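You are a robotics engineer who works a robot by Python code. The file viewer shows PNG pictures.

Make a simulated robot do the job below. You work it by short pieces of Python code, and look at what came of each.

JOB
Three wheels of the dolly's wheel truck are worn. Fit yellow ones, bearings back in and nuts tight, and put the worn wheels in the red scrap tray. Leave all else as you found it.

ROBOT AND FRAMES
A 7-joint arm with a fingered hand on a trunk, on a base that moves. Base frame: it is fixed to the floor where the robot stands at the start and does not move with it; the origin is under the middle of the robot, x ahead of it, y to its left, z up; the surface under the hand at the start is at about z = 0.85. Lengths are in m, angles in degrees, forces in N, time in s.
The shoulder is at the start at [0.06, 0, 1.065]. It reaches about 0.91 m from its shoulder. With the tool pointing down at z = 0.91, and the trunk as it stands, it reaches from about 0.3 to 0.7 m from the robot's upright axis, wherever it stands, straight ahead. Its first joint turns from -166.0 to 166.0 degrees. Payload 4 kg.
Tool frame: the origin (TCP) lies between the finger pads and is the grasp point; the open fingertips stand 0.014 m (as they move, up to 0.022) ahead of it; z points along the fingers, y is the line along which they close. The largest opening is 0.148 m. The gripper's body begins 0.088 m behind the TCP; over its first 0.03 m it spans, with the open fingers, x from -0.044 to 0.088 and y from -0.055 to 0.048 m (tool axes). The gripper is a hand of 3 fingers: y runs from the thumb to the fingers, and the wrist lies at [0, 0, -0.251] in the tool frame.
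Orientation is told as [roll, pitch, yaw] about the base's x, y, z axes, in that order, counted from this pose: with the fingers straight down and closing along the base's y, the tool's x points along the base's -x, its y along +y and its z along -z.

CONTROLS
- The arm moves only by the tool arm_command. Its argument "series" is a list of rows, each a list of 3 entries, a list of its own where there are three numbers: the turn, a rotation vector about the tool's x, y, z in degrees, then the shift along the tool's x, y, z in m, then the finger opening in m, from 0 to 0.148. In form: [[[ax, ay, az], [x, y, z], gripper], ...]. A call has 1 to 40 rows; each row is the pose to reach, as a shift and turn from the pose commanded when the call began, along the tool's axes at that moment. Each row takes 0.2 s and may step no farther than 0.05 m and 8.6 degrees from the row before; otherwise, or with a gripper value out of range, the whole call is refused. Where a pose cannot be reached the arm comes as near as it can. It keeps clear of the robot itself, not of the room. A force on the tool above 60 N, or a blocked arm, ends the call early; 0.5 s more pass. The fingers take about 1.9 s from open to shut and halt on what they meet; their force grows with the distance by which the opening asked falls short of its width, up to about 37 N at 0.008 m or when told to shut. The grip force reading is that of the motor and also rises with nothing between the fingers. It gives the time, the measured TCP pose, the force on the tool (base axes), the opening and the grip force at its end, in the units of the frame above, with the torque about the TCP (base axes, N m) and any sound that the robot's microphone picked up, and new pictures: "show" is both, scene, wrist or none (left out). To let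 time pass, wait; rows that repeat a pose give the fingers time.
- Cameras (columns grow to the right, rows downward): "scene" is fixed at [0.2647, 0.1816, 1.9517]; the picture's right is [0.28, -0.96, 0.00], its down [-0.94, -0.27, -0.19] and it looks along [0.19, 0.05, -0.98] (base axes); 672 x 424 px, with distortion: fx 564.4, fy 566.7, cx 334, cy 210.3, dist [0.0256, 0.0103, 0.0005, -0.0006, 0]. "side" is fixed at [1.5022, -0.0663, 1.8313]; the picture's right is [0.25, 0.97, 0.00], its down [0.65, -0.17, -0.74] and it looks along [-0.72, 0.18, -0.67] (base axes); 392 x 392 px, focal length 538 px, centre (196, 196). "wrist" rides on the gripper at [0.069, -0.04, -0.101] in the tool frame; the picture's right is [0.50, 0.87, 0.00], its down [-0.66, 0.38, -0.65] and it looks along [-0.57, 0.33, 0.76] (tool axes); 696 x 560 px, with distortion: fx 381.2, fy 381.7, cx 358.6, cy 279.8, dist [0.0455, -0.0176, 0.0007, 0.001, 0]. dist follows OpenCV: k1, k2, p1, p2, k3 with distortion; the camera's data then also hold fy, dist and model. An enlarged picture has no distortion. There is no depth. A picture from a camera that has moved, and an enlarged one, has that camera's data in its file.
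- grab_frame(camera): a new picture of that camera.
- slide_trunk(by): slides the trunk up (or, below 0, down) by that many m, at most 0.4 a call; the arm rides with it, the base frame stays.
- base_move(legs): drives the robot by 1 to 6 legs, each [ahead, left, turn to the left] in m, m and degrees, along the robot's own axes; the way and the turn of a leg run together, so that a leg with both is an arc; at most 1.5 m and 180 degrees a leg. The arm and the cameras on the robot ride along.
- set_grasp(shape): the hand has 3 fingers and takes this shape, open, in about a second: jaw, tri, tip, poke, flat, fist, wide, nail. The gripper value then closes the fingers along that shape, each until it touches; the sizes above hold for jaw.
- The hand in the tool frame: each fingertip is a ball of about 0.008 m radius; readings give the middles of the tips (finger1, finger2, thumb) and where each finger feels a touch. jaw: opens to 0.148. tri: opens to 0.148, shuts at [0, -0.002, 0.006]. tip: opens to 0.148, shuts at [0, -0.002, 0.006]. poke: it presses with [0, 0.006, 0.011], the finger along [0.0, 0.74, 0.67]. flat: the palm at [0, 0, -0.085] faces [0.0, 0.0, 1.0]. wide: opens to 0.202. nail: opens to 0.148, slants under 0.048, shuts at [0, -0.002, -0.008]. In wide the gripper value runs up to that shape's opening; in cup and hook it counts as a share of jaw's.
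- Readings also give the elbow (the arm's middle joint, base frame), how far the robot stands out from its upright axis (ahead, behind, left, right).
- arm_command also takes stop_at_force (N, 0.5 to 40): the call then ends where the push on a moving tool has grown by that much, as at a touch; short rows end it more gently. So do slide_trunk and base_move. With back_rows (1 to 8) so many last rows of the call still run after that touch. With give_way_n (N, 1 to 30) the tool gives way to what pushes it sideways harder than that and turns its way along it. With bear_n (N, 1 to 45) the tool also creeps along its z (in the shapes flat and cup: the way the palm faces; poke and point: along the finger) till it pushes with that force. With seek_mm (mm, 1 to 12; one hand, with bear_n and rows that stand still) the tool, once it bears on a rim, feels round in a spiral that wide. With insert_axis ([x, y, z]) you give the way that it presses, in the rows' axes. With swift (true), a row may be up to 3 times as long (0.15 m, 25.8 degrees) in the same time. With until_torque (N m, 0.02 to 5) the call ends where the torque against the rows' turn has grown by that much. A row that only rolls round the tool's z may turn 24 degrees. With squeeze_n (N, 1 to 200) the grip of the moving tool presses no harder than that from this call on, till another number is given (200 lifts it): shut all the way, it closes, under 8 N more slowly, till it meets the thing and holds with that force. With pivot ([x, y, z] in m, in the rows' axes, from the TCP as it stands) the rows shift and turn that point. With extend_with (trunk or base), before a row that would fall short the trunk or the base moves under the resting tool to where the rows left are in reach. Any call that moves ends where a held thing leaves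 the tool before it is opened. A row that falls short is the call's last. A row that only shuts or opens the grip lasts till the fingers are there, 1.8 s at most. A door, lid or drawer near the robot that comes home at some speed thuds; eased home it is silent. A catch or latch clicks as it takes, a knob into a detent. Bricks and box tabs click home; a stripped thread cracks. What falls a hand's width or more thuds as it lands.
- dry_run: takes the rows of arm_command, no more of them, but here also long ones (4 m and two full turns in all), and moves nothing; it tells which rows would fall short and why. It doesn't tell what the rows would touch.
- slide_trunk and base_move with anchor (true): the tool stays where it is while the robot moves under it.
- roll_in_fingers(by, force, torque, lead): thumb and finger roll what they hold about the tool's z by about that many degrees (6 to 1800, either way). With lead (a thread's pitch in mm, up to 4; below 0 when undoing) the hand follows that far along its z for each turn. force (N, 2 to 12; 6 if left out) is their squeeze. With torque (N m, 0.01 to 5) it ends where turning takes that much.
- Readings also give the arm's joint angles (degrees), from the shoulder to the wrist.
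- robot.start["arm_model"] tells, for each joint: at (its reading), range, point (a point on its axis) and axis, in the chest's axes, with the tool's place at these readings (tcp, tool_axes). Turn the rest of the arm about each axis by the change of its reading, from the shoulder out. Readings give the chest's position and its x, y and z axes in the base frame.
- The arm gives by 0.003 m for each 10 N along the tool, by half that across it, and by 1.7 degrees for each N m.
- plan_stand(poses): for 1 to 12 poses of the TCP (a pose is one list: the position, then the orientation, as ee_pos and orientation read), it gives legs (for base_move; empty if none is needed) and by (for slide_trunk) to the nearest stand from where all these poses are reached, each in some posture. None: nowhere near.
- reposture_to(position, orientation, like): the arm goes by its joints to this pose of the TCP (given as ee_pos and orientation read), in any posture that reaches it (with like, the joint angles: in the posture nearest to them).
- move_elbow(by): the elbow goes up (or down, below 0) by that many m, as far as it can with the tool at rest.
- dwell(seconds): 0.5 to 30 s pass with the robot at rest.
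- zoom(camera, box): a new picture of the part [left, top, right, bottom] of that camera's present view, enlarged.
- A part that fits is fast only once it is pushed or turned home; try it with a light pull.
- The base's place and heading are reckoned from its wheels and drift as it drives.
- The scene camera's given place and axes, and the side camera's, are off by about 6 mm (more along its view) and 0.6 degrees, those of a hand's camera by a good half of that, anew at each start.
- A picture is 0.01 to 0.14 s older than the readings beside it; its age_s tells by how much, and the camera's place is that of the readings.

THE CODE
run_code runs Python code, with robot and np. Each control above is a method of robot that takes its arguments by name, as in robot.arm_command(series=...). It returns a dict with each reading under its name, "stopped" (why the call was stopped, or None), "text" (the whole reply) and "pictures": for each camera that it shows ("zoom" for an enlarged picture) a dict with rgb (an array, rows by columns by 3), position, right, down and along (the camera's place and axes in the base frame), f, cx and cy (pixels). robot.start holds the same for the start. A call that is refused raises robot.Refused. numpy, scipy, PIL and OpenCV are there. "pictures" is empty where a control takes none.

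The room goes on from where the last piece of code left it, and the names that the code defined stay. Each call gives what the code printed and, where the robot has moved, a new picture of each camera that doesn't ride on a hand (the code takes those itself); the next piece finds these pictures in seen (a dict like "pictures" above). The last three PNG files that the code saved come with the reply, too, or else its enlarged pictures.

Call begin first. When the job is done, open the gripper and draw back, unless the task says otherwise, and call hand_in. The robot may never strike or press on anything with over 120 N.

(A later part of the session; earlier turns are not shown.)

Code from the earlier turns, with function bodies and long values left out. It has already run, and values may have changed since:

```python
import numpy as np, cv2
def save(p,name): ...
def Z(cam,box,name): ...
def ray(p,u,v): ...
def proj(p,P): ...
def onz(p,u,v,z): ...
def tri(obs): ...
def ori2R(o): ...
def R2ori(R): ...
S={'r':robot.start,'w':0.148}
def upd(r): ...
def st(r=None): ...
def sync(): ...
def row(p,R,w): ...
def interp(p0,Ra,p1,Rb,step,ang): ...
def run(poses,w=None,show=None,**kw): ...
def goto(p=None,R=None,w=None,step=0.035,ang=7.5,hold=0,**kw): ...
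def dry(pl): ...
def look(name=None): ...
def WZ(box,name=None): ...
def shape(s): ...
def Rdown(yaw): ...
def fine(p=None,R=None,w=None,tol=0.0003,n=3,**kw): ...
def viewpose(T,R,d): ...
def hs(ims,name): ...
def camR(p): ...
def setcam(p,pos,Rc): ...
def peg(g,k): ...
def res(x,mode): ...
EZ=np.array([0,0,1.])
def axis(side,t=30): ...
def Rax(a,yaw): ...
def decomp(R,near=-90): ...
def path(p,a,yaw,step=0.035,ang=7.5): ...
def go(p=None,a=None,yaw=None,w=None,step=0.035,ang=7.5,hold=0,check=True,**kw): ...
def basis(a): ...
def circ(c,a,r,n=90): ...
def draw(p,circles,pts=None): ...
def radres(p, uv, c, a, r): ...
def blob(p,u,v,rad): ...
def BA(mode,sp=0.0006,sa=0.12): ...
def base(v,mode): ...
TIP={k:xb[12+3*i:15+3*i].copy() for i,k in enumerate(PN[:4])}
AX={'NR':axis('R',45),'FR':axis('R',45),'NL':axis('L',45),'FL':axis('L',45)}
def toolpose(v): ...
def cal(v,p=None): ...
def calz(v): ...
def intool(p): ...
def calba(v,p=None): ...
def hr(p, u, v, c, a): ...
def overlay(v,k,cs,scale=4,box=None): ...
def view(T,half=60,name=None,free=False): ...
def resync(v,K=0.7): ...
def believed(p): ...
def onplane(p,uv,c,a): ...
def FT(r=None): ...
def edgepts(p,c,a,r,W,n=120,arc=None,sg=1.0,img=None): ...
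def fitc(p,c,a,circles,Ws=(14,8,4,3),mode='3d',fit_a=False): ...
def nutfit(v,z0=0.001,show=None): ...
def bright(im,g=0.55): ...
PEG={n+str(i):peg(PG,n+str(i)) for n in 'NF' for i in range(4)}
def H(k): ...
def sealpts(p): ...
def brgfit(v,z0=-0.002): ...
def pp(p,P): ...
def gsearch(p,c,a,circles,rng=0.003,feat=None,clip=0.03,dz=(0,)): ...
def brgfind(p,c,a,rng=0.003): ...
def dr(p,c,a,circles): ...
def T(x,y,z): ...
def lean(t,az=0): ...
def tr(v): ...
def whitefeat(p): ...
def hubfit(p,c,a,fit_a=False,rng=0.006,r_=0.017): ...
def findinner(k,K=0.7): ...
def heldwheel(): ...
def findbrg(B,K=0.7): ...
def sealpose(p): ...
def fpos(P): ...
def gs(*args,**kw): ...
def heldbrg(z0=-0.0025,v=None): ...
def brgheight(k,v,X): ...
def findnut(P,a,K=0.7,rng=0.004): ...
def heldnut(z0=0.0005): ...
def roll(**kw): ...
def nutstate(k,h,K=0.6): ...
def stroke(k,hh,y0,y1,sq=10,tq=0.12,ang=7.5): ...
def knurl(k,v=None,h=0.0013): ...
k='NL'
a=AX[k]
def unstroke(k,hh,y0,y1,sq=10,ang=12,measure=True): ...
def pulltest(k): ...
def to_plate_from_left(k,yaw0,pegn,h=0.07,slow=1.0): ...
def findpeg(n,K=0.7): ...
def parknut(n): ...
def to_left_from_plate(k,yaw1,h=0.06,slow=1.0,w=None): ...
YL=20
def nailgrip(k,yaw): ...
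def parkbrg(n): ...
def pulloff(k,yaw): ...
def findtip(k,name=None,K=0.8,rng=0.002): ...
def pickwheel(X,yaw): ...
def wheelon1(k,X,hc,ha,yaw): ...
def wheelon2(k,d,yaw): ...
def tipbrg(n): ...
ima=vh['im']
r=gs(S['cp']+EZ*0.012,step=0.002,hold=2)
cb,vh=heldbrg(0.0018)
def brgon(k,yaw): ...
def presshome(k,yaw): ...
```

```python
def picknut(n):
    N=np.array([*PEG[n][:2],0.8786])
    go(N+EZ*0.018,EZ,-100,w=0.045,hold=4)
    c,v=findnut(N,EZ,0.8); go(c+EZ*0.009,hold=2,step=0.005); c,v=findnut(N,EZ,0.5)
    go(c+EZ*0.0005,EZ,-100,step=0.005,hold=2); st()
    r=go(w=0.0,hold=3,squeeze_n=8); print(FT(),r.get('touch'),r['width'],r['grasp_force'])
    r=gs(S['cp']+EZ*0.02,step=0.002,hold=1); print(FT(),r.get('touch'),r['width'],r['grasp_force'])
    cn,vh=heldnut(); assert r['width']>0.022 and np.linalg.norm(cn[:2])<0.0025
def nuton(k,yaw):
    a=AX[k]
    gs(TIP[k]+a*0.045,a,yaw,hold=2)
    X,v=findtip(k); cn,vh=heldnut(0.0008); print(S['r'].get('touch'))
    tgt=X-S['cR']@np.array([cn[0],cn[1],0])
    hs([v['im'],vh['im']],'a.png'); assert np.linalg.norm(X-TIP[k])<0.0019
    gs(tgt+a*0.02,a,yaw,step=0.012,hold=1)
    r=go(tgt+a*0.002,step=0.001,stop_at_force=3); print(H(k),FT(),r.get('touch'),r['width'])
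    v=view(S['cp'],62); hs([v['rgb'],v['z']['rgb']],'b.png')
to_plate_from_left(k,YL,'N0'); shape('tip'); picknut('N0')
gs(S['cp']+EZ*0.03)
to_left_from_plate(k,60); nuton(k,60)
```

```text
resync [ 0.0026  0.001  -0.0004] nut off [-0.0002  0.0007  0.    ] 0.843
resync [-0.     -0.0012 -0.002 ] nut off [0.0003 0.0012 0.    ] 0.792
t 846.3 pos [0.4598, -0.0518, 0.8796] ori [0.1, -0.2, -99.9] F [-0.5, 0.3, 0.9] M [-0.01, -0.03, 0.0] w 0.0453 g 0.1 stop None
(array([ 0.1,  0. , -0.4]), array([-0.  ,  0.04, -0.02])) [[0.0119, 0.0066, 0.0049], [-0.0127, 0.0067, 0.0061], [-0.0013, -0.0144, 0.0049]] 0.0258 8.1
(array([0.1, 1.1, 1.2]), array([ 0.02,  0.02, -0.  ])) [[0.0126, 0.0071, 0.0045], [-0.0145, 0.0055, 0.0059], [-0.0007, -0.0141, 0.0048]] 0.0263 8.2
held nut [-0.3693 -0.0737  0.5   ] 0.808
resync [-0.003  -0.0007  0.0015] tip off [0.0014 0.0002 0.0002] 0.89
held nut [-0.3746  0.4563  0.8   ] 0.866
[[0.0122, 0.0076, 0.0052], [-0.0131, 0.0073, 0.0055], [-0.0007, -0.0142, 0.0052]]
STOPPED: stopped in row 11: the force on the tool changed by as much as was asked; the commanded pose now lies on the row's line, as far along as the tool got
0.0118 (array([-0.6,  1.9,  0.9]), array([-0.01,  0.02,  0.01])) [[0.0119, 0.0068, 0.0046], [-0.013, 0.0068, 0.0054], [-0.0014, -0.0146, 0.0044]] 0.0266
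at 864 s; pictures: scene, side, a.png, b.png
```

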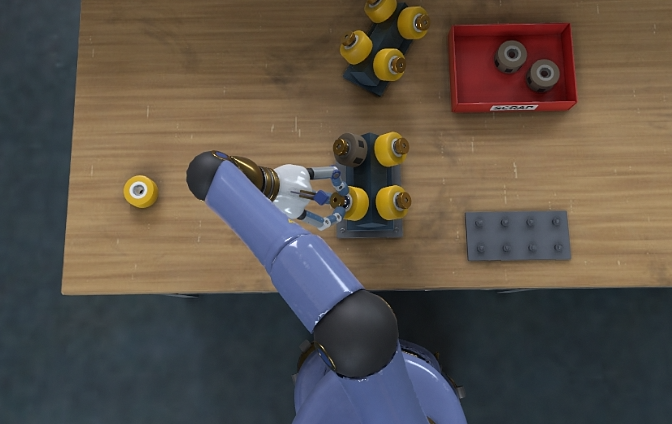

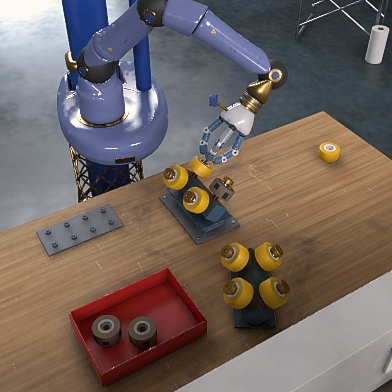

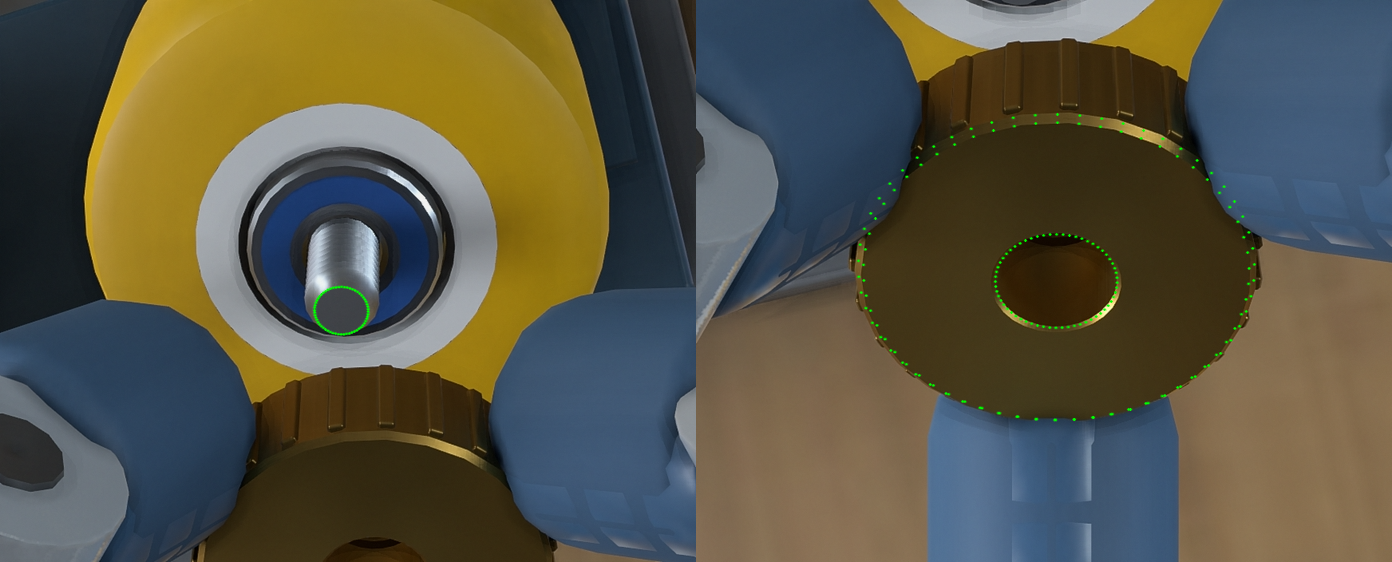

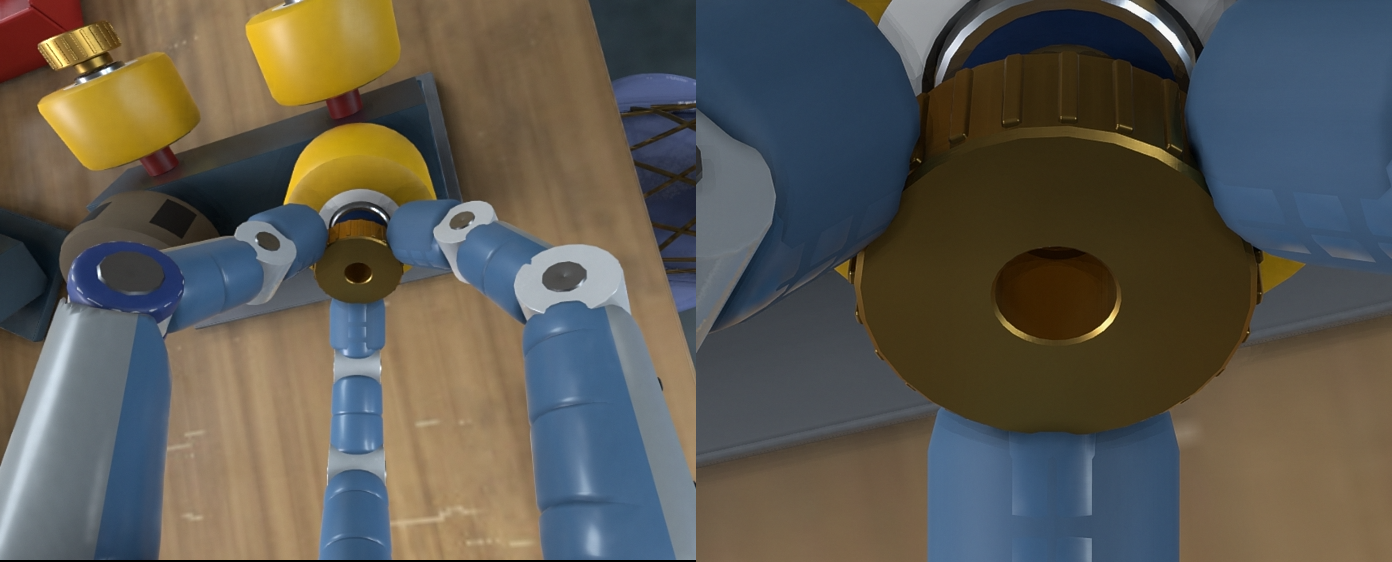

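```python
go(S['cp']+S['cR']@np.array([-0.0003,0.001,0]),hold=3,check=False); print(H(k),FT())
r=go(S['cp']-a*0.009,step=0.001,stop_at_force=3,check=False); print(H(k),FT(),r['width'])
r=go(hold=3,check=False); print(H(k),FT())
v=view(S['cp'],62); hs([v['rgb'],v['z']['rgb']],'b.png')
```

```text
0.0116 (array([0.3, 0.6, 0.5]), array([-0.01, -0.01, -0.03]))
STOPPED: stopped in row 7: the force on the tool changed by as much as was asked; the commanded pose now lies on the row's line, as far along as the tool got
0.0063 (array([ 1.4, -0.1,  0. ]), array([0.05, 0.  , 0.  ])) 0.0273
0.0065 (array([ 1.9,  0.8, -0.3]), array([ 0.02, -0.03, -0.01]))
at 867 s; pictures: scene, side, b.png
```

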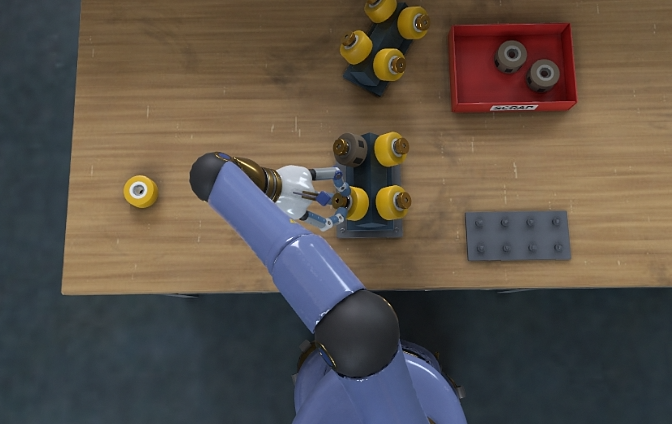

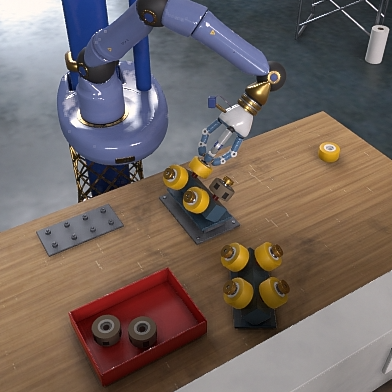

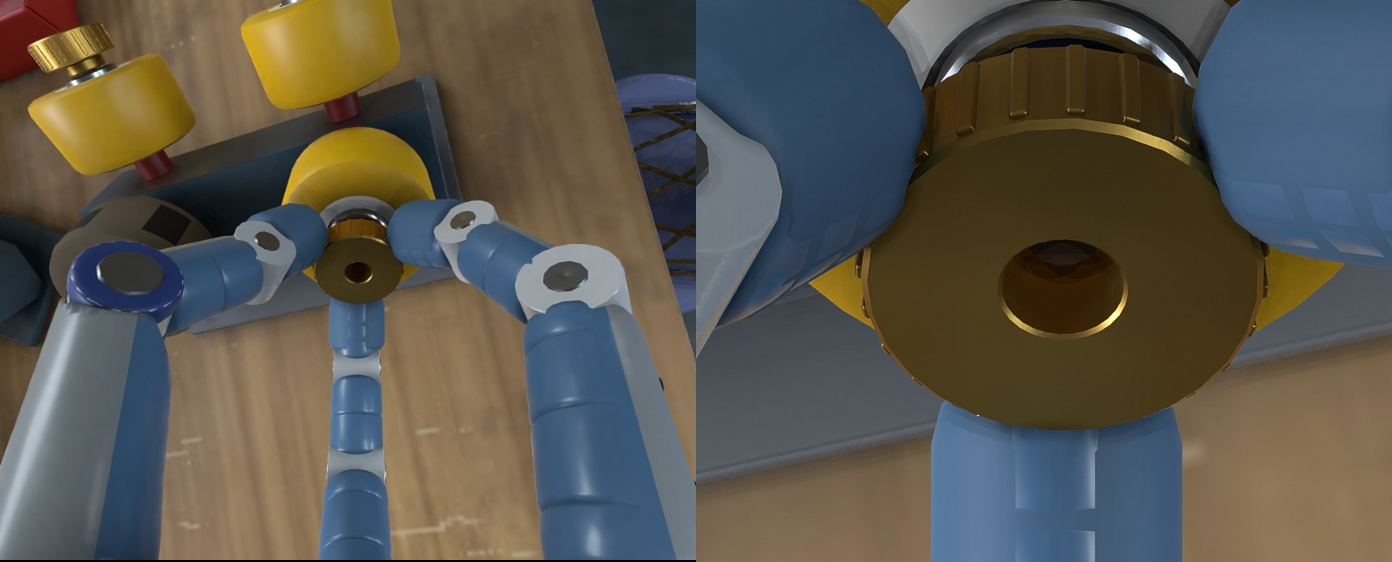

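```python
def ease(n=2):
    for i in range(n):
        r=go(hold=2,check=False); f,m=FT()
        if np.linalg.norm(f[:2])<1.0: break
        go(S['cp']+S['cR']@np.r_[f[:2]*0.00035,0],hold=1,check=False)
def startnut(k,y0,y1):
    ease()
    r=go(yaw=y1,bear_n=3,until_torque=0.15); print(H(k),FT(),r['width'],decomp(S['R'],y1)[1]); assert not r['stopped']
def rundown(k,y0,y1,hh=0.0052,n=9):
    for i in range(n):
        r,hh,v=stroke(k,hh,y0,y1,ang=10 if hh>0.0021 else 4,sq=8 if hh>0.0021 else 10)
        if r['stopped']: break
    v2=view(S['cp'],62); hs([v['im'],v2['z']['rgb']],'a.png'); print(hh); return hh
startnut(k,60,-120)
hh=rundown(k,60,-120,n=3)
```

```text
0.0058 (array([-0.4, -2. , -2.8]), array([ 0.01, -0.03, -0.01])) 0.0269 -119.79956260476177
resync [ 0.0021 -0.0016 -0.0008] nut off [ 0.  0. -0.] 0.762
nut top above tip 3.80 mm 0.631
stroke 180.2 0.0014 (array([-0.8,  2.9,  0.4]), array([-0.03,  0.01, -0.02])) 0.0273 []
resync [ 0.0006  0.0008 -0.001 ] nut off [ 0.0004  0.0009 -0.0008] 0.648
nut top above tip 4.60 mm 0.733
stroke 180.4 0.0034 (array([-2.8,  0.6,  1.7]), array([-0.02, -0.02, -0.03])) 0.0249 []
resync [-0.0008  0.0008  0.0002] nut off [ 0.001   0.0005 -0.0002] 0.759
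nut top above tip 4.14 mm 0.841
stroke 180.3 0.0032 (array([-1.7, -1.6, -0.2]), array([ 0.01,  0.03, -0.04])) 0.0249 []
0.0035155449948719446
at 905 s; pictures: scene, side, a.png
```

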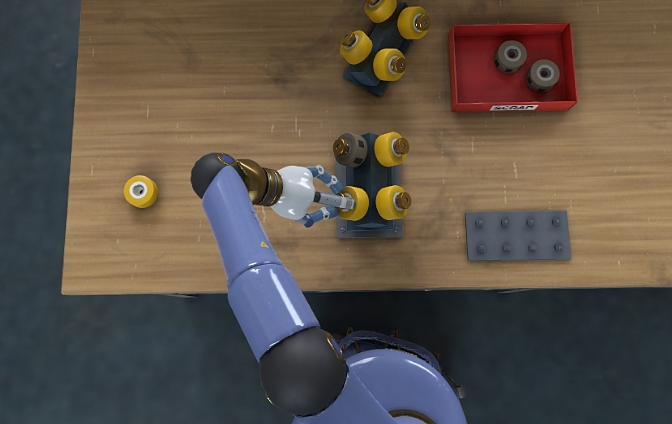

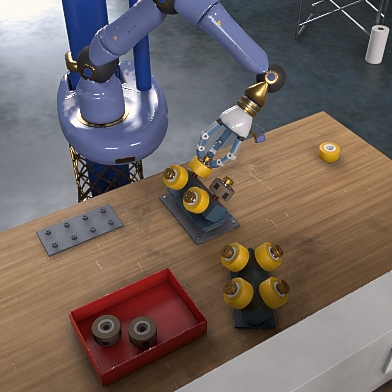

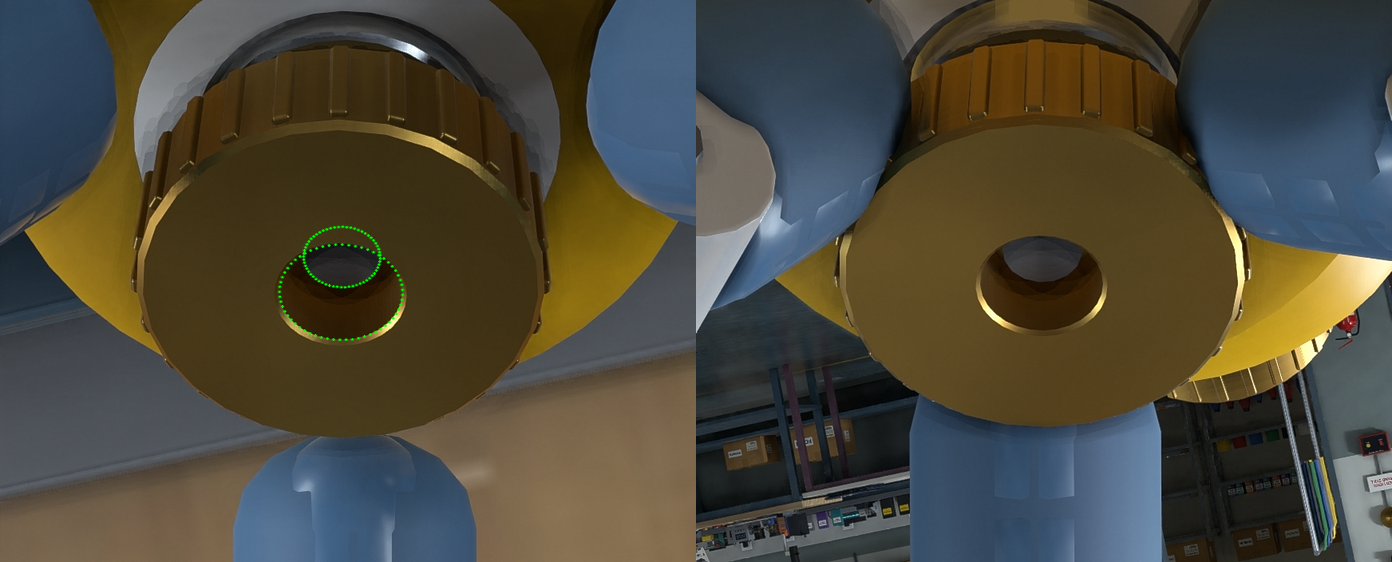

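```python
hh=rundown(k,60,-120,hh=hh,n=6)
```

```text
resync [ 0.0011 -0.0015  0.0012] nut off [ 0.  0. -0.] 0.856
nut top above tip 3.54 mm 0.938
stroke 180.2 0.0023 (array([-1.4, -0.1,  0.8]), array([ 0.02, -0.  , -0.05])) 0.0215 []
resync [0.0007 0.0001 0.0004] nut off [ 0.001  -0.0002  0.0005] 0.837
nut top above tip 3.20 mm 0.974
stroke 180.6 0.0028 (array([-0.8, -1.3, -0.5]), array([ 0.08, -0.01, -0.02])) 0.0221 []
resync [-0.0011 -0.0003  0.0001] nut off [ 0.0006 -0.0001  0.0003] 0.842
nut top above tip 2.60 mm 0.973
stroke 180.3 0.0019 (array([-1.3,  0.3,  0.3]), array([ 0.  , -0.02,  0.01])) 0.024 []
resync [-0.0002 -0.0009 -0.0004] nut off [ 0.0006 -0.0003  0.0005] 0.87
nut top above tip 2.00 mm 0.988
STOPPED: stopped in row 5: the torque grew by the amount asked; the commanded pose is now the measured one
stroke 179.8 0.0014 (array([-2. ,  0.1, -0.8]), array([ 0.01, -0.03, -0.13])) 0.023 []
0.001377216090803705
at 950 s; pictures: scene, side, a.png
```

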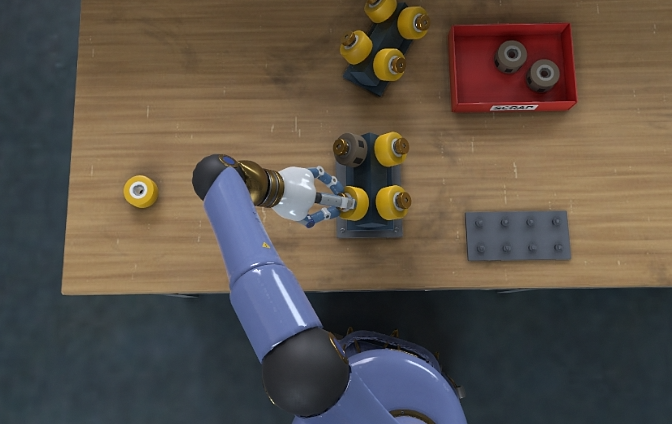

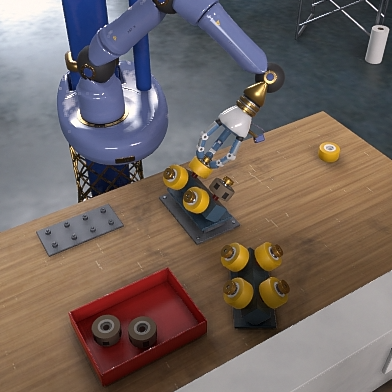

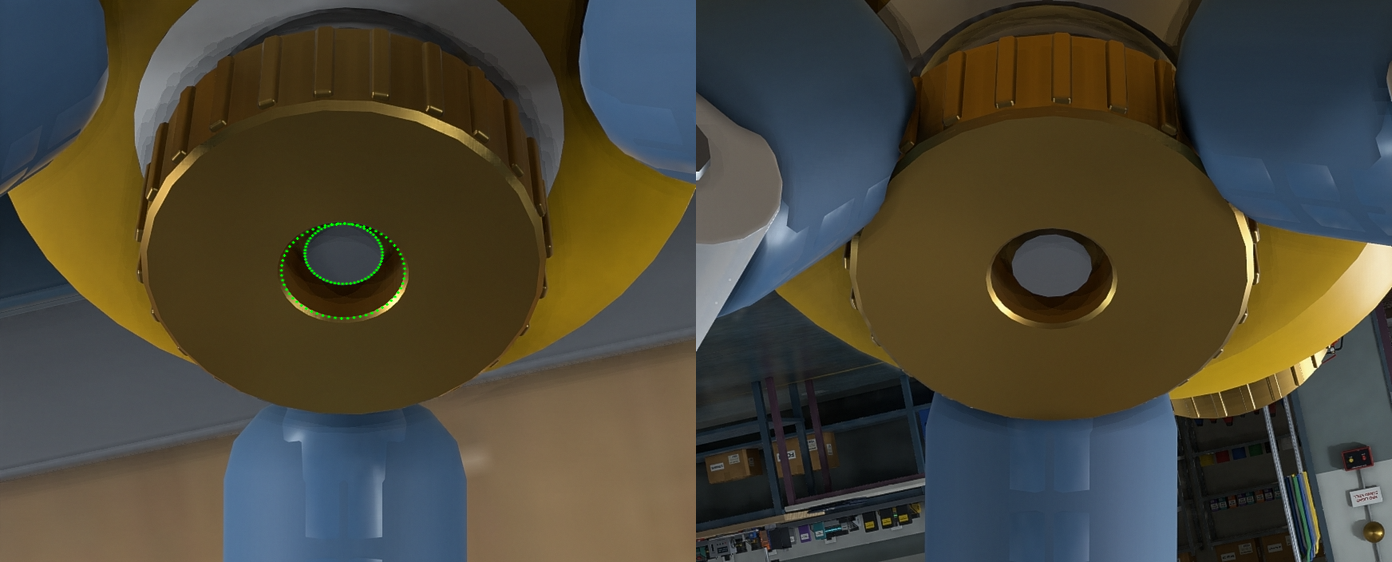

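```python
def tighten(k,y0,target=0.34,sq=19,nmax=20):
    a=AX[k]
    go(w=0.04,hold=1,check=False); go(S['cp'],a,y0,ang=20,hold=2,check=False)
    X,hh,v=nutstate(k,0.0013); print('knurl',knurl(k,v))
    go(X+a*(hh+0.0),a,y0,hold=2,step=0.004)
    r=go(w=0.0,hold=3,squeeze_n=sq,check=False); print(FT(),r['grasp_force'],r.get('touch'))
    y=y0
    for i in range(nmax):
        y-=2.5; r=go(yaw=y,hold=2,check=False,ang=1.25); f,m=FT(); ms=[m[2]]
        if m[2]<-0.24:
            for j in range(2): go(hold=0,check=False); ms.append(FT()[1][2])
        print(round(y,1),f,np.round(ms,2),r['width'],knurl(k),[l for l in r['text'].split('\n') if 'sound' in l])
        if r['stopped'] or np.mean(ms)<-target or np.linalg.norm(f)>7 or 'sound' in r['text']: break
        if np.linalg.norm(f[:2])>2.5: go(S['cp']+S['cR']@np.r_[f[:2]*0.0002,0],check=False)
    go(yaw=y+5,hold=1,check=False); go(w=0.045,hold=1,check=False)
    go(S['cp']+a*0.012,hold=2,check=False)
    X,hh,v=nutstate(k,0.0013); print('knurl',knurl(k,v)); hs([v['rgb'],v['im']],'a.png')
tighten(k,0)
```

```text
resync [ 0.0009 -0.0011 -0.0011] nut off [ 0.     -0.0004  0.0004] 0.858
nut top above tip 1.38 mm 1.0
knurl (10.1, 24)
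(array([-1. , -0.7,  0.8]), array([-0.04, -0.03, -0.02])) 19.0 [[0.0129, 0.0083, 0.0046], [-0.0115, 0.0079, 0.0065], [-0.0004, -0.0131, 0.0058]]
-2.5 [-2.8 -0.3  1.7] [-0.08] 0.0237 (10.5, 24) []
-5.0 [-0.2 -1.9  1.6] [-0.16] 0.0233 (10.7, 24) []
-7.5 [-0.1 -2.1  1.9] [-0.21] 0.0235 (9.2, 24) []
-10.0 [-0.8 -2.2  2.4] [-0.2] 0.0235 (6.5, 24) []
-12.5 [-2.6 -1.5  2.2] [-0.24] 0.0234 (5.2, 24) []
-15.0 [-1.2 -1.5  2.1] [-0.25 -0.25 -0.25] 0.0234 (3.3, 25) []
-17.5 [-1.7 -1.8  2.2] [-0.25 -0.26 -0.27] 0.0234 (2.1, 25) []
-20.0 [-1.5 -0.6  1.6] [-0.27 -0.25 -0.3 ] 0.0232 (0.6, 25) []
-22.5 [-2.9  1.   0.9] [-0.31 -0.34 -0.26] 0.0233 (14.0, 25) []
-25.0 [-0.6 -2.4  2.1] [-0.3  -0.27 -0.28] 0.0239 (11.5, 25) []
-27.5 [ 0.1 -0.5  0.4] [-0.32 -0.28 -0.31] 0.0241 (9.2, 25) []
-30.0 [ 0.1 -3.1  2.1] [-0.2] 0.0242 (8.3, 25) []
-32.5 [-0.3 -2.3  2. ] [-0.07] 0.0237 (8.8, 25) []
-35.0 [-0.9 -3.1  2.5] [-0.08] 0.0228 (8.8, 24) []
-37.5 [-0.5 -3.   1.8] [-0.06] 0.0236 (9.1, 24) []
-40.0 [ 0.6 -2.   3.5] [-0.08] 0.0236 (8.7, 24) []
-42.5 [ 1.4 -2.2  3.5] [-0.11] 0.0234 (8.6, 24) []
-45.0 [ 2.4 -3.5  3.3] [-0.2] 0.0226 (8.7, 24) []
-47.5 [ 1.5 -2.   3.8] [-0.25 -0.23 -0.26] 0.0235 (9.0, 25) []
-50.0 [ 0.7 -1.8  3.5] [-0.33 -0.33 -0.32] 0.0229 (9.1, 24) []
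resync [-0.0006  0.0014  0.0005] nut off [ 0.0003 -0.0003  0.0003] 0.905
nut top above tip 1.32 mm 1.0
knurl (8.8, 25)
at 998 s; pictures: scene, side, a.png
```

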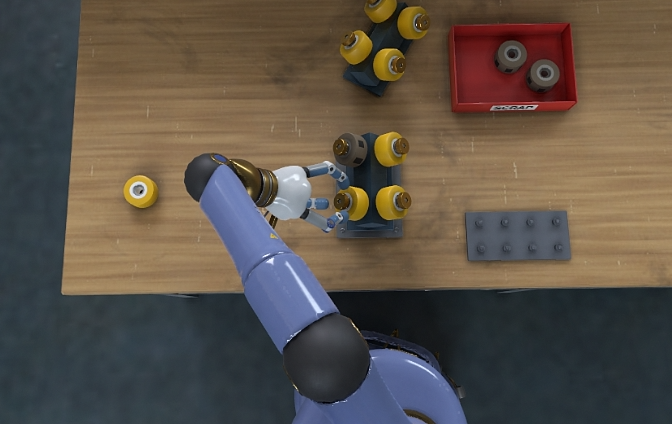

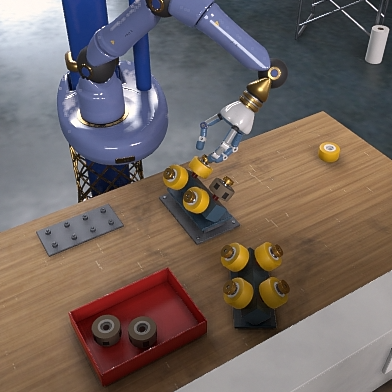

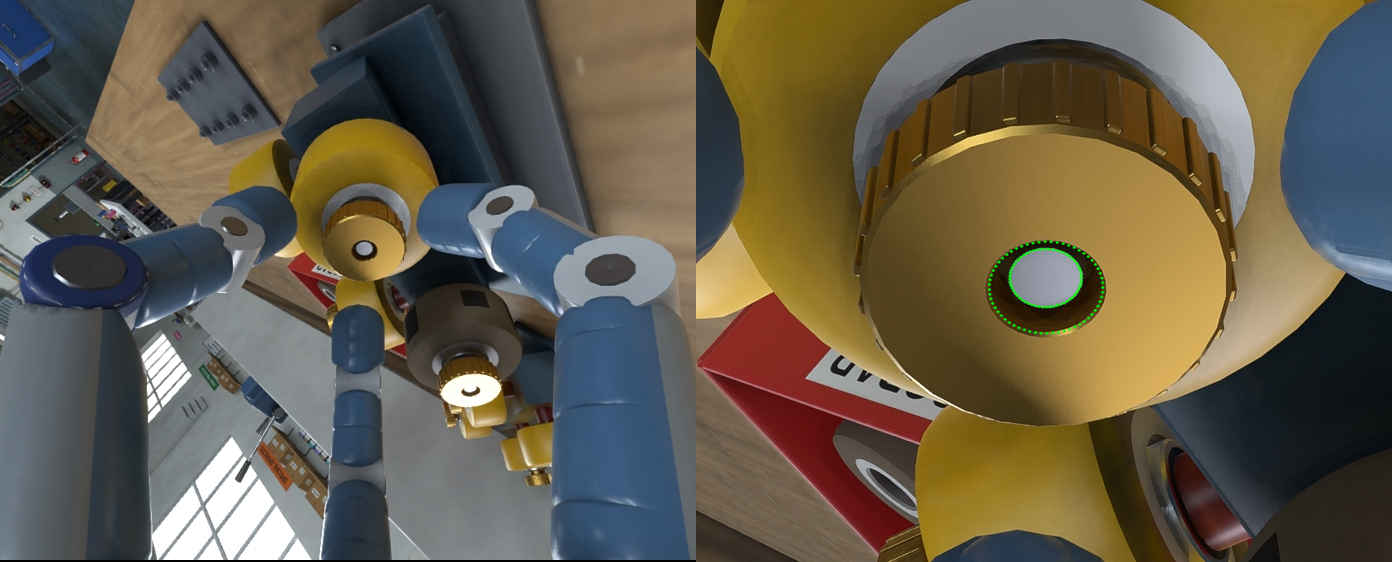

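```python
def tighten(k,y0,target=0.35,sq=22,nmax=14):
    a=AX[k]
    if S['w']<0.035: go(w=0.04,hold=1,check=False)
    go(S['cp'],a,y0,ang=20,hold=2,check=False)
    X,hh,v=nutstate(k,0.0013); k0=knurl(k,v); print('knurl',k0)
    go(X+a*(hh+0.0005),a,y0,w=0.04,hold=2,step=0.004)
    r=go(w=0.0,hold=3,squeeze_n=sq,check=False); print(FT(),r['grasp_force'],r.get('touch'))
    y=y0; peak=0
    for i in range(nmax):
        y-=2.5; r=go(yaw=y,hold=1,check=False,ang=1.25); f,m=FT(); ms=[m[2]]
        if m[2]<-0.3:
            go(hold=0,check=False); ms.append(FT()[1][2])
        print(round(y,1),f,np.round(ms,2),r['width'],knurl(k),[l for l in r['text'].split('\n') if 'sound' in l])
        t_=-np.mean(ms); peak=max(peak,t_)
        if r['stopped'] or t_>target or np.linalg.norm(f)>7 or 'sound' in r['text'] or (peak>0.25 and t_<peak-0.1): break
    go(yaw=y+4,hold=0,check=False); go(w=0.045,hold=1,check=False)
    go(S['cp']+a*0.012,hold=2,check=False)
    X,hh,v=nutstate(k,0.0013); print('knurl',k0,'->',knurl(k,v)); hs([v['rgb'],v['im']],'a.png')
tighten(k,-10)
```

```text
resync [-0.0005  0.0007 -0.0005] nut off [0.0001 0.     0.    ] 0.881
nut top above tip 1.35 mm 1.0
knurl (8.1, 25)
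(array([ 0.3, -0.4,  0.3]), array([-0.02,  0.01,  0.03])) 22.2 [[0.0129, 0.0079, 0.0056], [-0.0125, 0.0085, 0.0049], [-0.0008, -0.013, 0.0045]]
-12.5 [-0.7 -2.3  2.3] [-0.01] 0.0257 (8.6, 24) []
-15.0 [-0.9 -2.9  1.7] [-0.07] 0.0256 (8.4, 24) []
-17.5 [-1.3 -1.9  2.6] [-0.11] 0.0256 (8.2, 25) []
-20.0 [-0.1 -1.8  1.6] [-0.23] 0.0257 (8.2, 24) []
-22.5 [-1.2 -1.7  2. ] [-0.3] 0.0257 (7.8, 26) []
-25.0 [ 1.9 -3.6  1.8] [-0.41 -0.41] 0.0257 (8.2, 25) []
resync [ 0.0003 -0.0006  0.0017] nut off [ 0.0001 -0.0004  0.0004] 0.895
nut top above tip 1.33 mm 1.0
knurl (8.1, 25) -> (7.9, 26)
at 1010 s; pictures: scene, side, a.png
```

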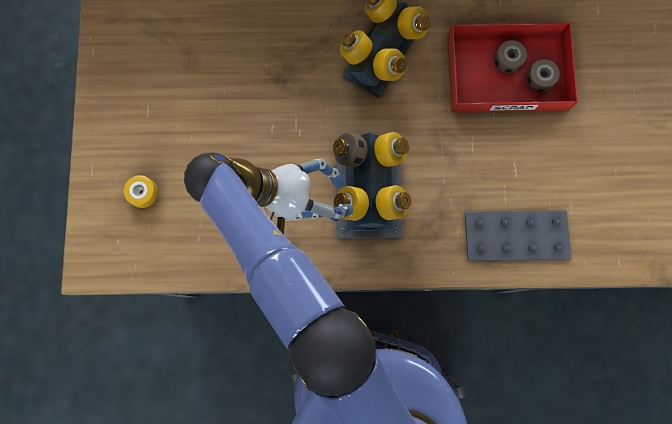

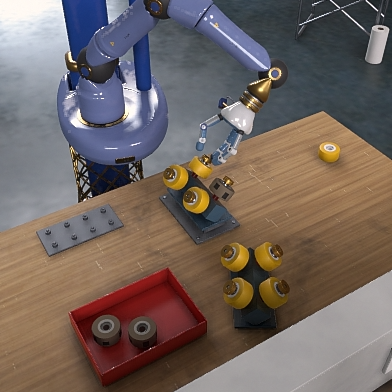

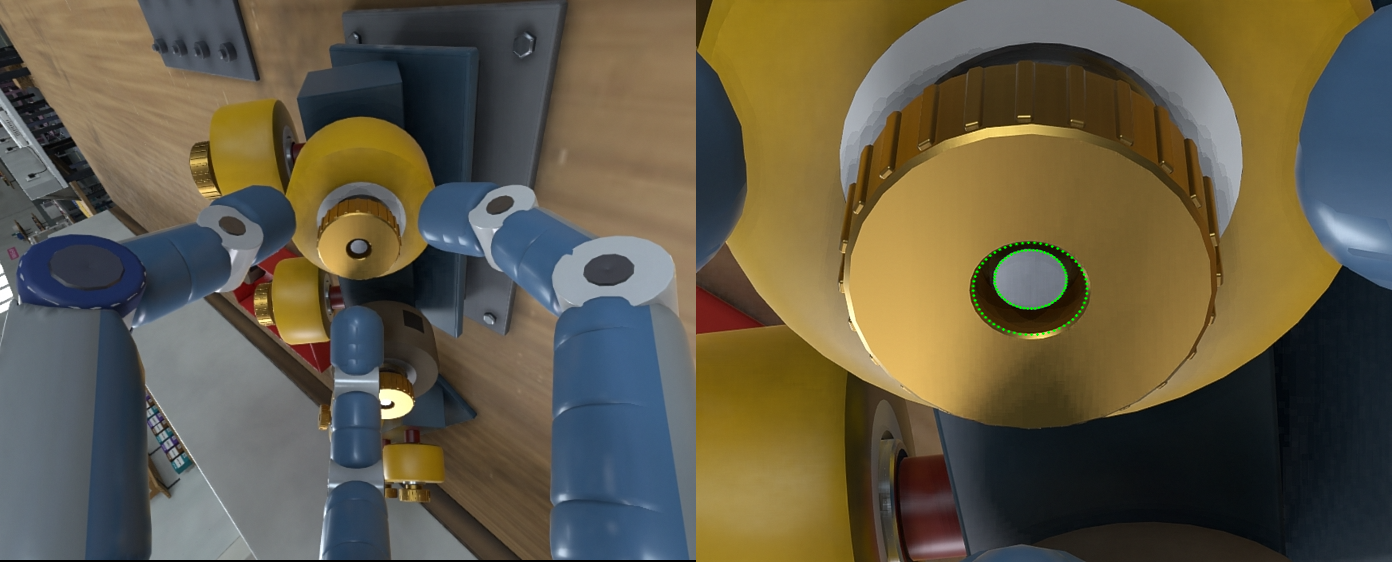

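```python
go(TIP[k]+a*0.045,a,-40,check=False)
k='FL'; a=AX[k]
go(TIP[k]+a*0.045,a,-60)
go(TIP[k]+a*0.016,a,-60,w=0.04,hold=2); print(S['r']['joint angles'],S['r']['elbow'])
X,hh,v=nutstate(k,0.0013,0.8); print(knurl(k,v))
go(X+a*0.008,hold=2,step=0.004); X,hh,v=nutstate(k,0.0013,0.5)
go(X+a*(hh+0.0005),a,-60,hold=2,step=0.004)
r=go(w=0.0,hold=3,squeeze_n=20,check=False); print(FT(),r['grasp_force'],r.get('touch'),knurl(k))
y=-60
for i in range(12):
    y+=4; r=go(yaw=y,hold=1,check=False,ang=1.4); f,m=FT(); print(round(y),f,m,r['width'],knurl(k),[l for l in r['text'].split('\n') if 'sound' in l])
    if r['stopped'] or np.linalg.norm(f)>6: break
v2=view(S['cp'],62); hs([v2['rgb'],v2['z']['rgb']],'a.png')
```

```text
[-46.1, 55.9, -1.9, 51.5, -37.1, 96.0, 18.7] [0.2662, 0.2129, 1.2222]
resync [-0.0003  0.0013 -0.0012] nut off [ 0.0006  0.0003 -0.0001] 0.932
nut top above tip 1.34 mm 1.0
(0.2, 23)
resync [ 0.0002 -0.0007  0.0012] nut off [ 0.      0.0001 -0.0001] 0.909
nut top above tip 1.26 mm 1.0
(array([ 0.1, -0.8,  0.2]), array([-0.02,  0.03,  0.  ])) 14.3 [[0.0112, 0.0082, 0.005], [-0.0127, 0.008, 0.0043], [-0.0001, -0.0131, 0.0047]] (0.3, 24)
-56 [ 2.7 -4.1 -0.6] [0.03 0.04 0.11] 0.0246 (0.3, 24) []
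-52 [ 3.1 -2.3 -1.9] [0.03 0.04 0.21] 0.0246 (0.2, 24) []
-48 [ 1.3 -0.1 -1.7] [0.01 0.01 0.18] 0.0246 (0.4, 24) []
-44 [-0.6 -0.2  0. ] [-0.01  0.02  0.29] 0.0245 (0.5, 24) []
-40 [-1.7  1.9 -0. ] [0.05 0.04 0.3 ] 0.0245 (2.9, 24) []
-36 [ -6.  -12.5   0.4] [0.05 0.01 0.08] 0.0219 (7.4, 18) []
at 1023 s; pictures: scene, side, a.png
```

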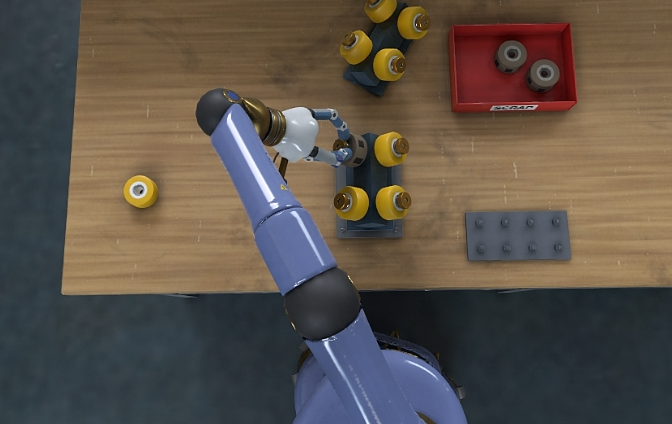

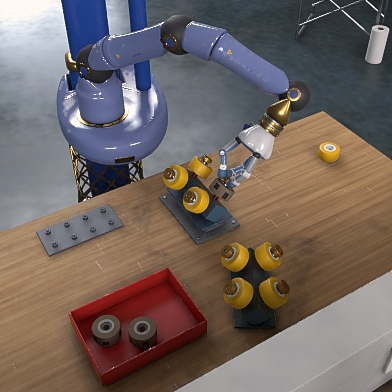

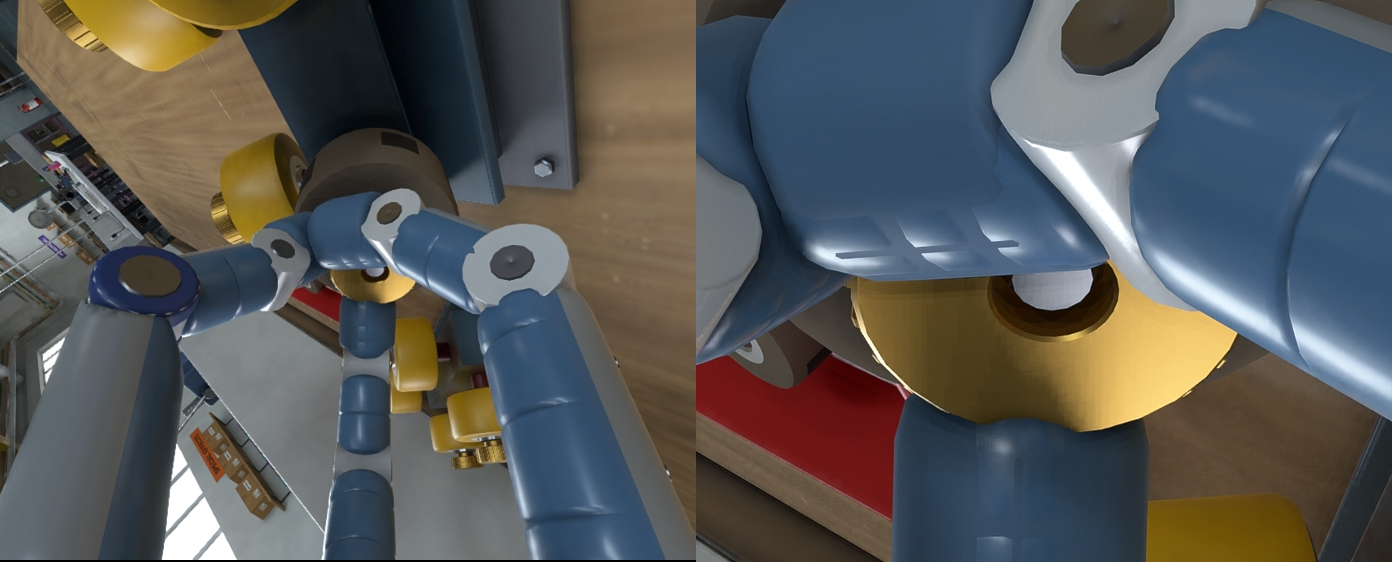

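```python
go(w=0.044,hold=2,check=False); print(FT())
for j in range(2):
    go(TIP[k]+a*0.004,a,-60,w=0.04,hold=2,check=False)
    X,hh,v=nutstate(k,0.0013,0.6); print(knurl(k,v))
    go(X+a*(hh+0.0),a,-60,hold=2,step=0.004)
    r=go(w=0.0,hold=3,squeeze_n=16,check=False)
    y=-60; 
    for i in range(7):
        y+=4; r=go(yaw=y,hold=1,check=False,ang=1.4); f,m=FT(); print(round(y),f,m,r['width'],knurl(k))
        if r['stopped'] or np.linalg.norm(f)>5: break
    go(w=0.04,hold=1,check=False)
v2=view(S['cp'],62); hs([v2['rgb'],v2['z']['rgb']],'a.png')
```

```text
(array([-1.7, -5. , -3.3]), array([0.02, 0.03, 0.02]))
resync [ 0.0005 -0.0018  0.0011] nut off [-0.     -0.0002  0.0002] 0.881
nut top above tip 1.38 mm 0.999
(6.5, 24)
-56 [-0.8 -0.1  0.9] [0.01 0.01 0.06] 0.0257 (6.7, 24)
-52 [ 0.4 -3.3  0.3] [ 0.03 -0.    0.14] 0.0255 (6.7, 24)
-48 [-0.6 -2.7  1.5] [0.03 0.   0.23] 0.0253 (6.8, 24)
-44 [-2.1 -2.8  1.8] [0.02 0.   0.16] 0.0263 (1.7, 24)
-40 [-3.  -2.5  2.6] [ 0.01  0.06 -0.03] 0.0262 (1.1, 24)
-36 [-1.4 -1.8  1.4] [0.01 0.05 0.01] 0.0257 (1.2, 24)
-32 [-0.2 -2.   2. ] [0.01 0.02 0.01] 0.0258 (1.0, 24)
resync [-0.0003 -0.0003 -0.0009] nut off [ 0.0001 -0.0007  0.0007] 0.876
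nut top above tip 1.44 mm 0.999
(1.1, 24)
-56 [ 0.3 -1.1  0.2] [0.02 0.01 0.02] 0.0254 (3.6, 24)
-52 [ 1.2 -3.1  0.5] [-0.02  0.03  0.04] 0.0248 (8.7, 24)
-48 [ 0.8 -0.9 -1.2] [-0.03  0.04 -0.  ] 0.0248 (13.2, 24)
-44 [ 0.2 -1.  -0.6] [-0.02  0.04  0.03] 0.0248 (0.8, 24)
-40 [ 0.6  0.1 -1.7] [-0.01  0.02  0.01] 0.0243 (5.9, 24)
-36 [ 0.4 -0.3 -0.5] [-0.03  0.02  0.02] 0.0246 (9.6, 24)
-32 [ 1.6 -0.9 -0. ] [-0.02  0.02 -0.  ] 0.0246 (13.0, 25)
at 1052 s; pictures: scene, side, a.png
```

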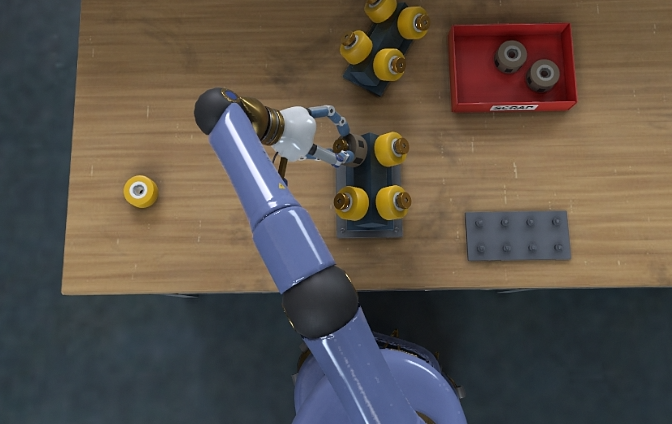

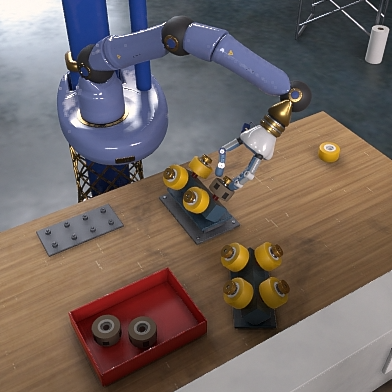

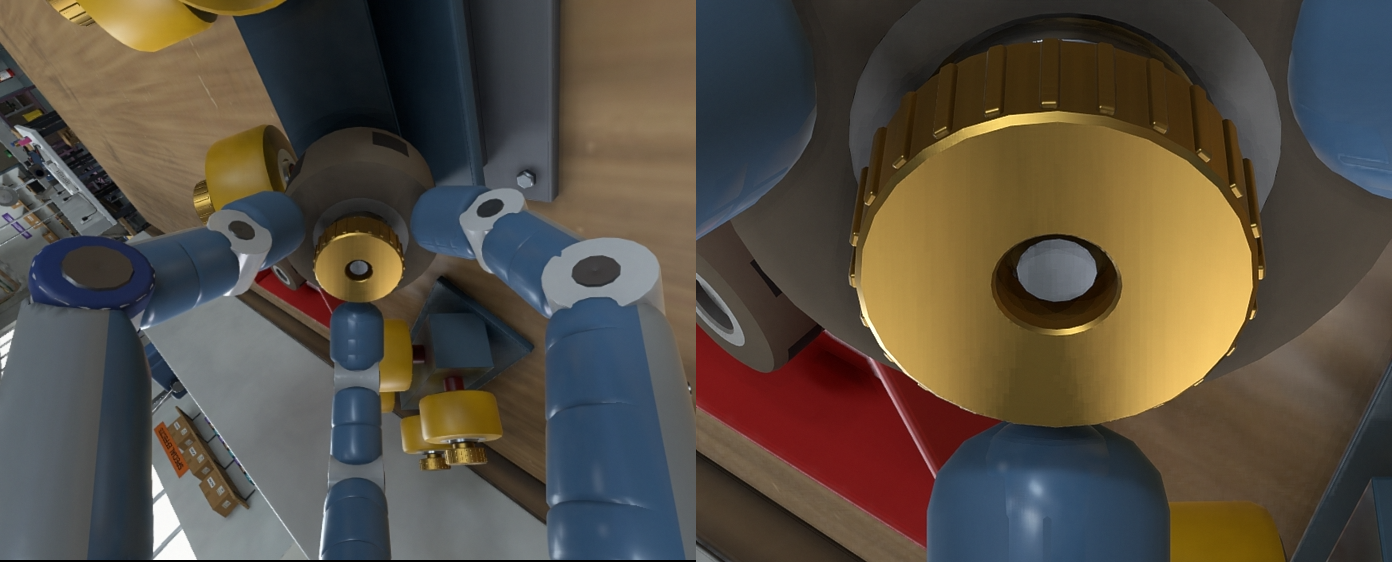

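```python
hh=0.0015
for i in range(10):
    r,hh,v=unstroke(k,min(hh,0.0058),-120,60,sq=8)
    if hh>0.0058 and pulltest(k): print('free'); break
cn,vh=heldnut(); hs([vh['rgb'],vh['im']],'a.png'); print(S['r'].get('touch'))
```

```text
resync [-0.0007  0.0012  0.0012] nut off [-0.0012 -0.0005  0.0001] 0.826
nut top above tip 1.48 mm 0.995
unstroke 0.0017 (array([-1.7, -3.4,  0.6]), array([0.05, 0.  , 0.04])) 0.0237 [-38.1, 55.8, 14.0, 54.6, -48.8, 97.8, -96.3] [0.2866, 0.1925, 1.2224]
resync [ 0.0002 -0.0003 -0.0009] nut off [ 0.0003 -0.0002  0.0003] 0.869
nut top above tip 2.13 mm 0.995
unstroke 0.0023 (array([ 1. , -0.3,  1.4]), array([ 0.04, -0.  ,  0.05])) 0.0231 [-38.0, 56.2, 14.3, 53.9, -48.8, 98.1, -96.6] [0.2894, 0.1917, 1.2253]
resync [ 0.0012 -0.0007 -0.0004] nut off [-0.     -0.0004  0.0003] 0.847
nut top above tip 2.78 mm 0.988
unstroke 0.0041 (array([-1.3, -0.6, -0. ]), array([-0.01,  0.  ,  0.04])) 0.0227 [-38.0, 55.8, 14.4, 54.2, -49.0, 98.2, -96.4] [0.2879, 0.1905, 1.2262]
resync [-0.0007 -0.      0.0002] nut off [ 0.0002  0.0001 -0.    ] 0.871
nut top above tip 3.25 mm 0.984
unstroke 0.0034 (array([ 2.8, -1.8,  2.4]), array([-0.01,  0.02,  0.02])) 0.0245 [-38.2, 56.1, 14.3, 53.5, -48.9, 98.7, -96.7] [0.2891, 0.1903, 1.2218]
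resync [ 0.0001 -0.0001 -0.0006] nut off [ 0.0002 -0.0001  0.0001] 0.874
nut top above tip 3.68 mm 0.919
unstroke 0.0037 (array([ 1.1, -0.2, -0.1]), array([0.05, 0.  , 0.05])) 0.0252 [-38.0, 56.3, 14.6, 53.5, -49.2, 98.6, -96.3] [0.2881, 0.1886, 1.2233]
resync [ 0.0007 -0.0006 -0.0002] nut off [ 0.0001  0.0002 -0.0002] 0.883
unstroke 0.005 (array([ 1.9, -0.3,  0.8]), array([0.01, 0.03, 0.03])) 0.0247 [-38.2, 56.2, 14.8, 53.4, -49.5, 99.1, -96.2] [0.2891, 0.1937, 1.2229]
resync [-0.0004  0.0006  0.0004] nut off [ 0.0003 -0.0005  0.0006] 0.885
unstroke 0.0059 (array([ 1.4, -0.6, -1.2]), array([ 0.01, -0.04,  0.03])) 0.0234 [-38.1, 55.9, 14.7, 54.0, -49.2, 98.5, -96.4] [0.288, 0.1929, 1.2238]
resync [ 0.0003 -0.0008  0.    ] nut off [-0.0003  0.0001 -0.0002] 0.881
unstroke 0.008 (array([ 1.2, -3.2, -0. ]), array([-0.02,  0.01, -0.02])) 0.0231 [-37.6, 56.5, 16.3, 52.9, -50.2, 99.6, -96.0] [0.2902, 0.1902, 1.2223]
pull 0.0104 [-0.3 -2.1  1. ] 0.0242
free
held nut [ 0.0837 -0.3692  0.5   ] 0.869
[[0.0126, 0.0076, 0.0061], [-0.013, 0.0073, 0.0054], [-0.001, -0.0146, 0.0064]]
at 1127 s; pictures: scene, side, a.png
```

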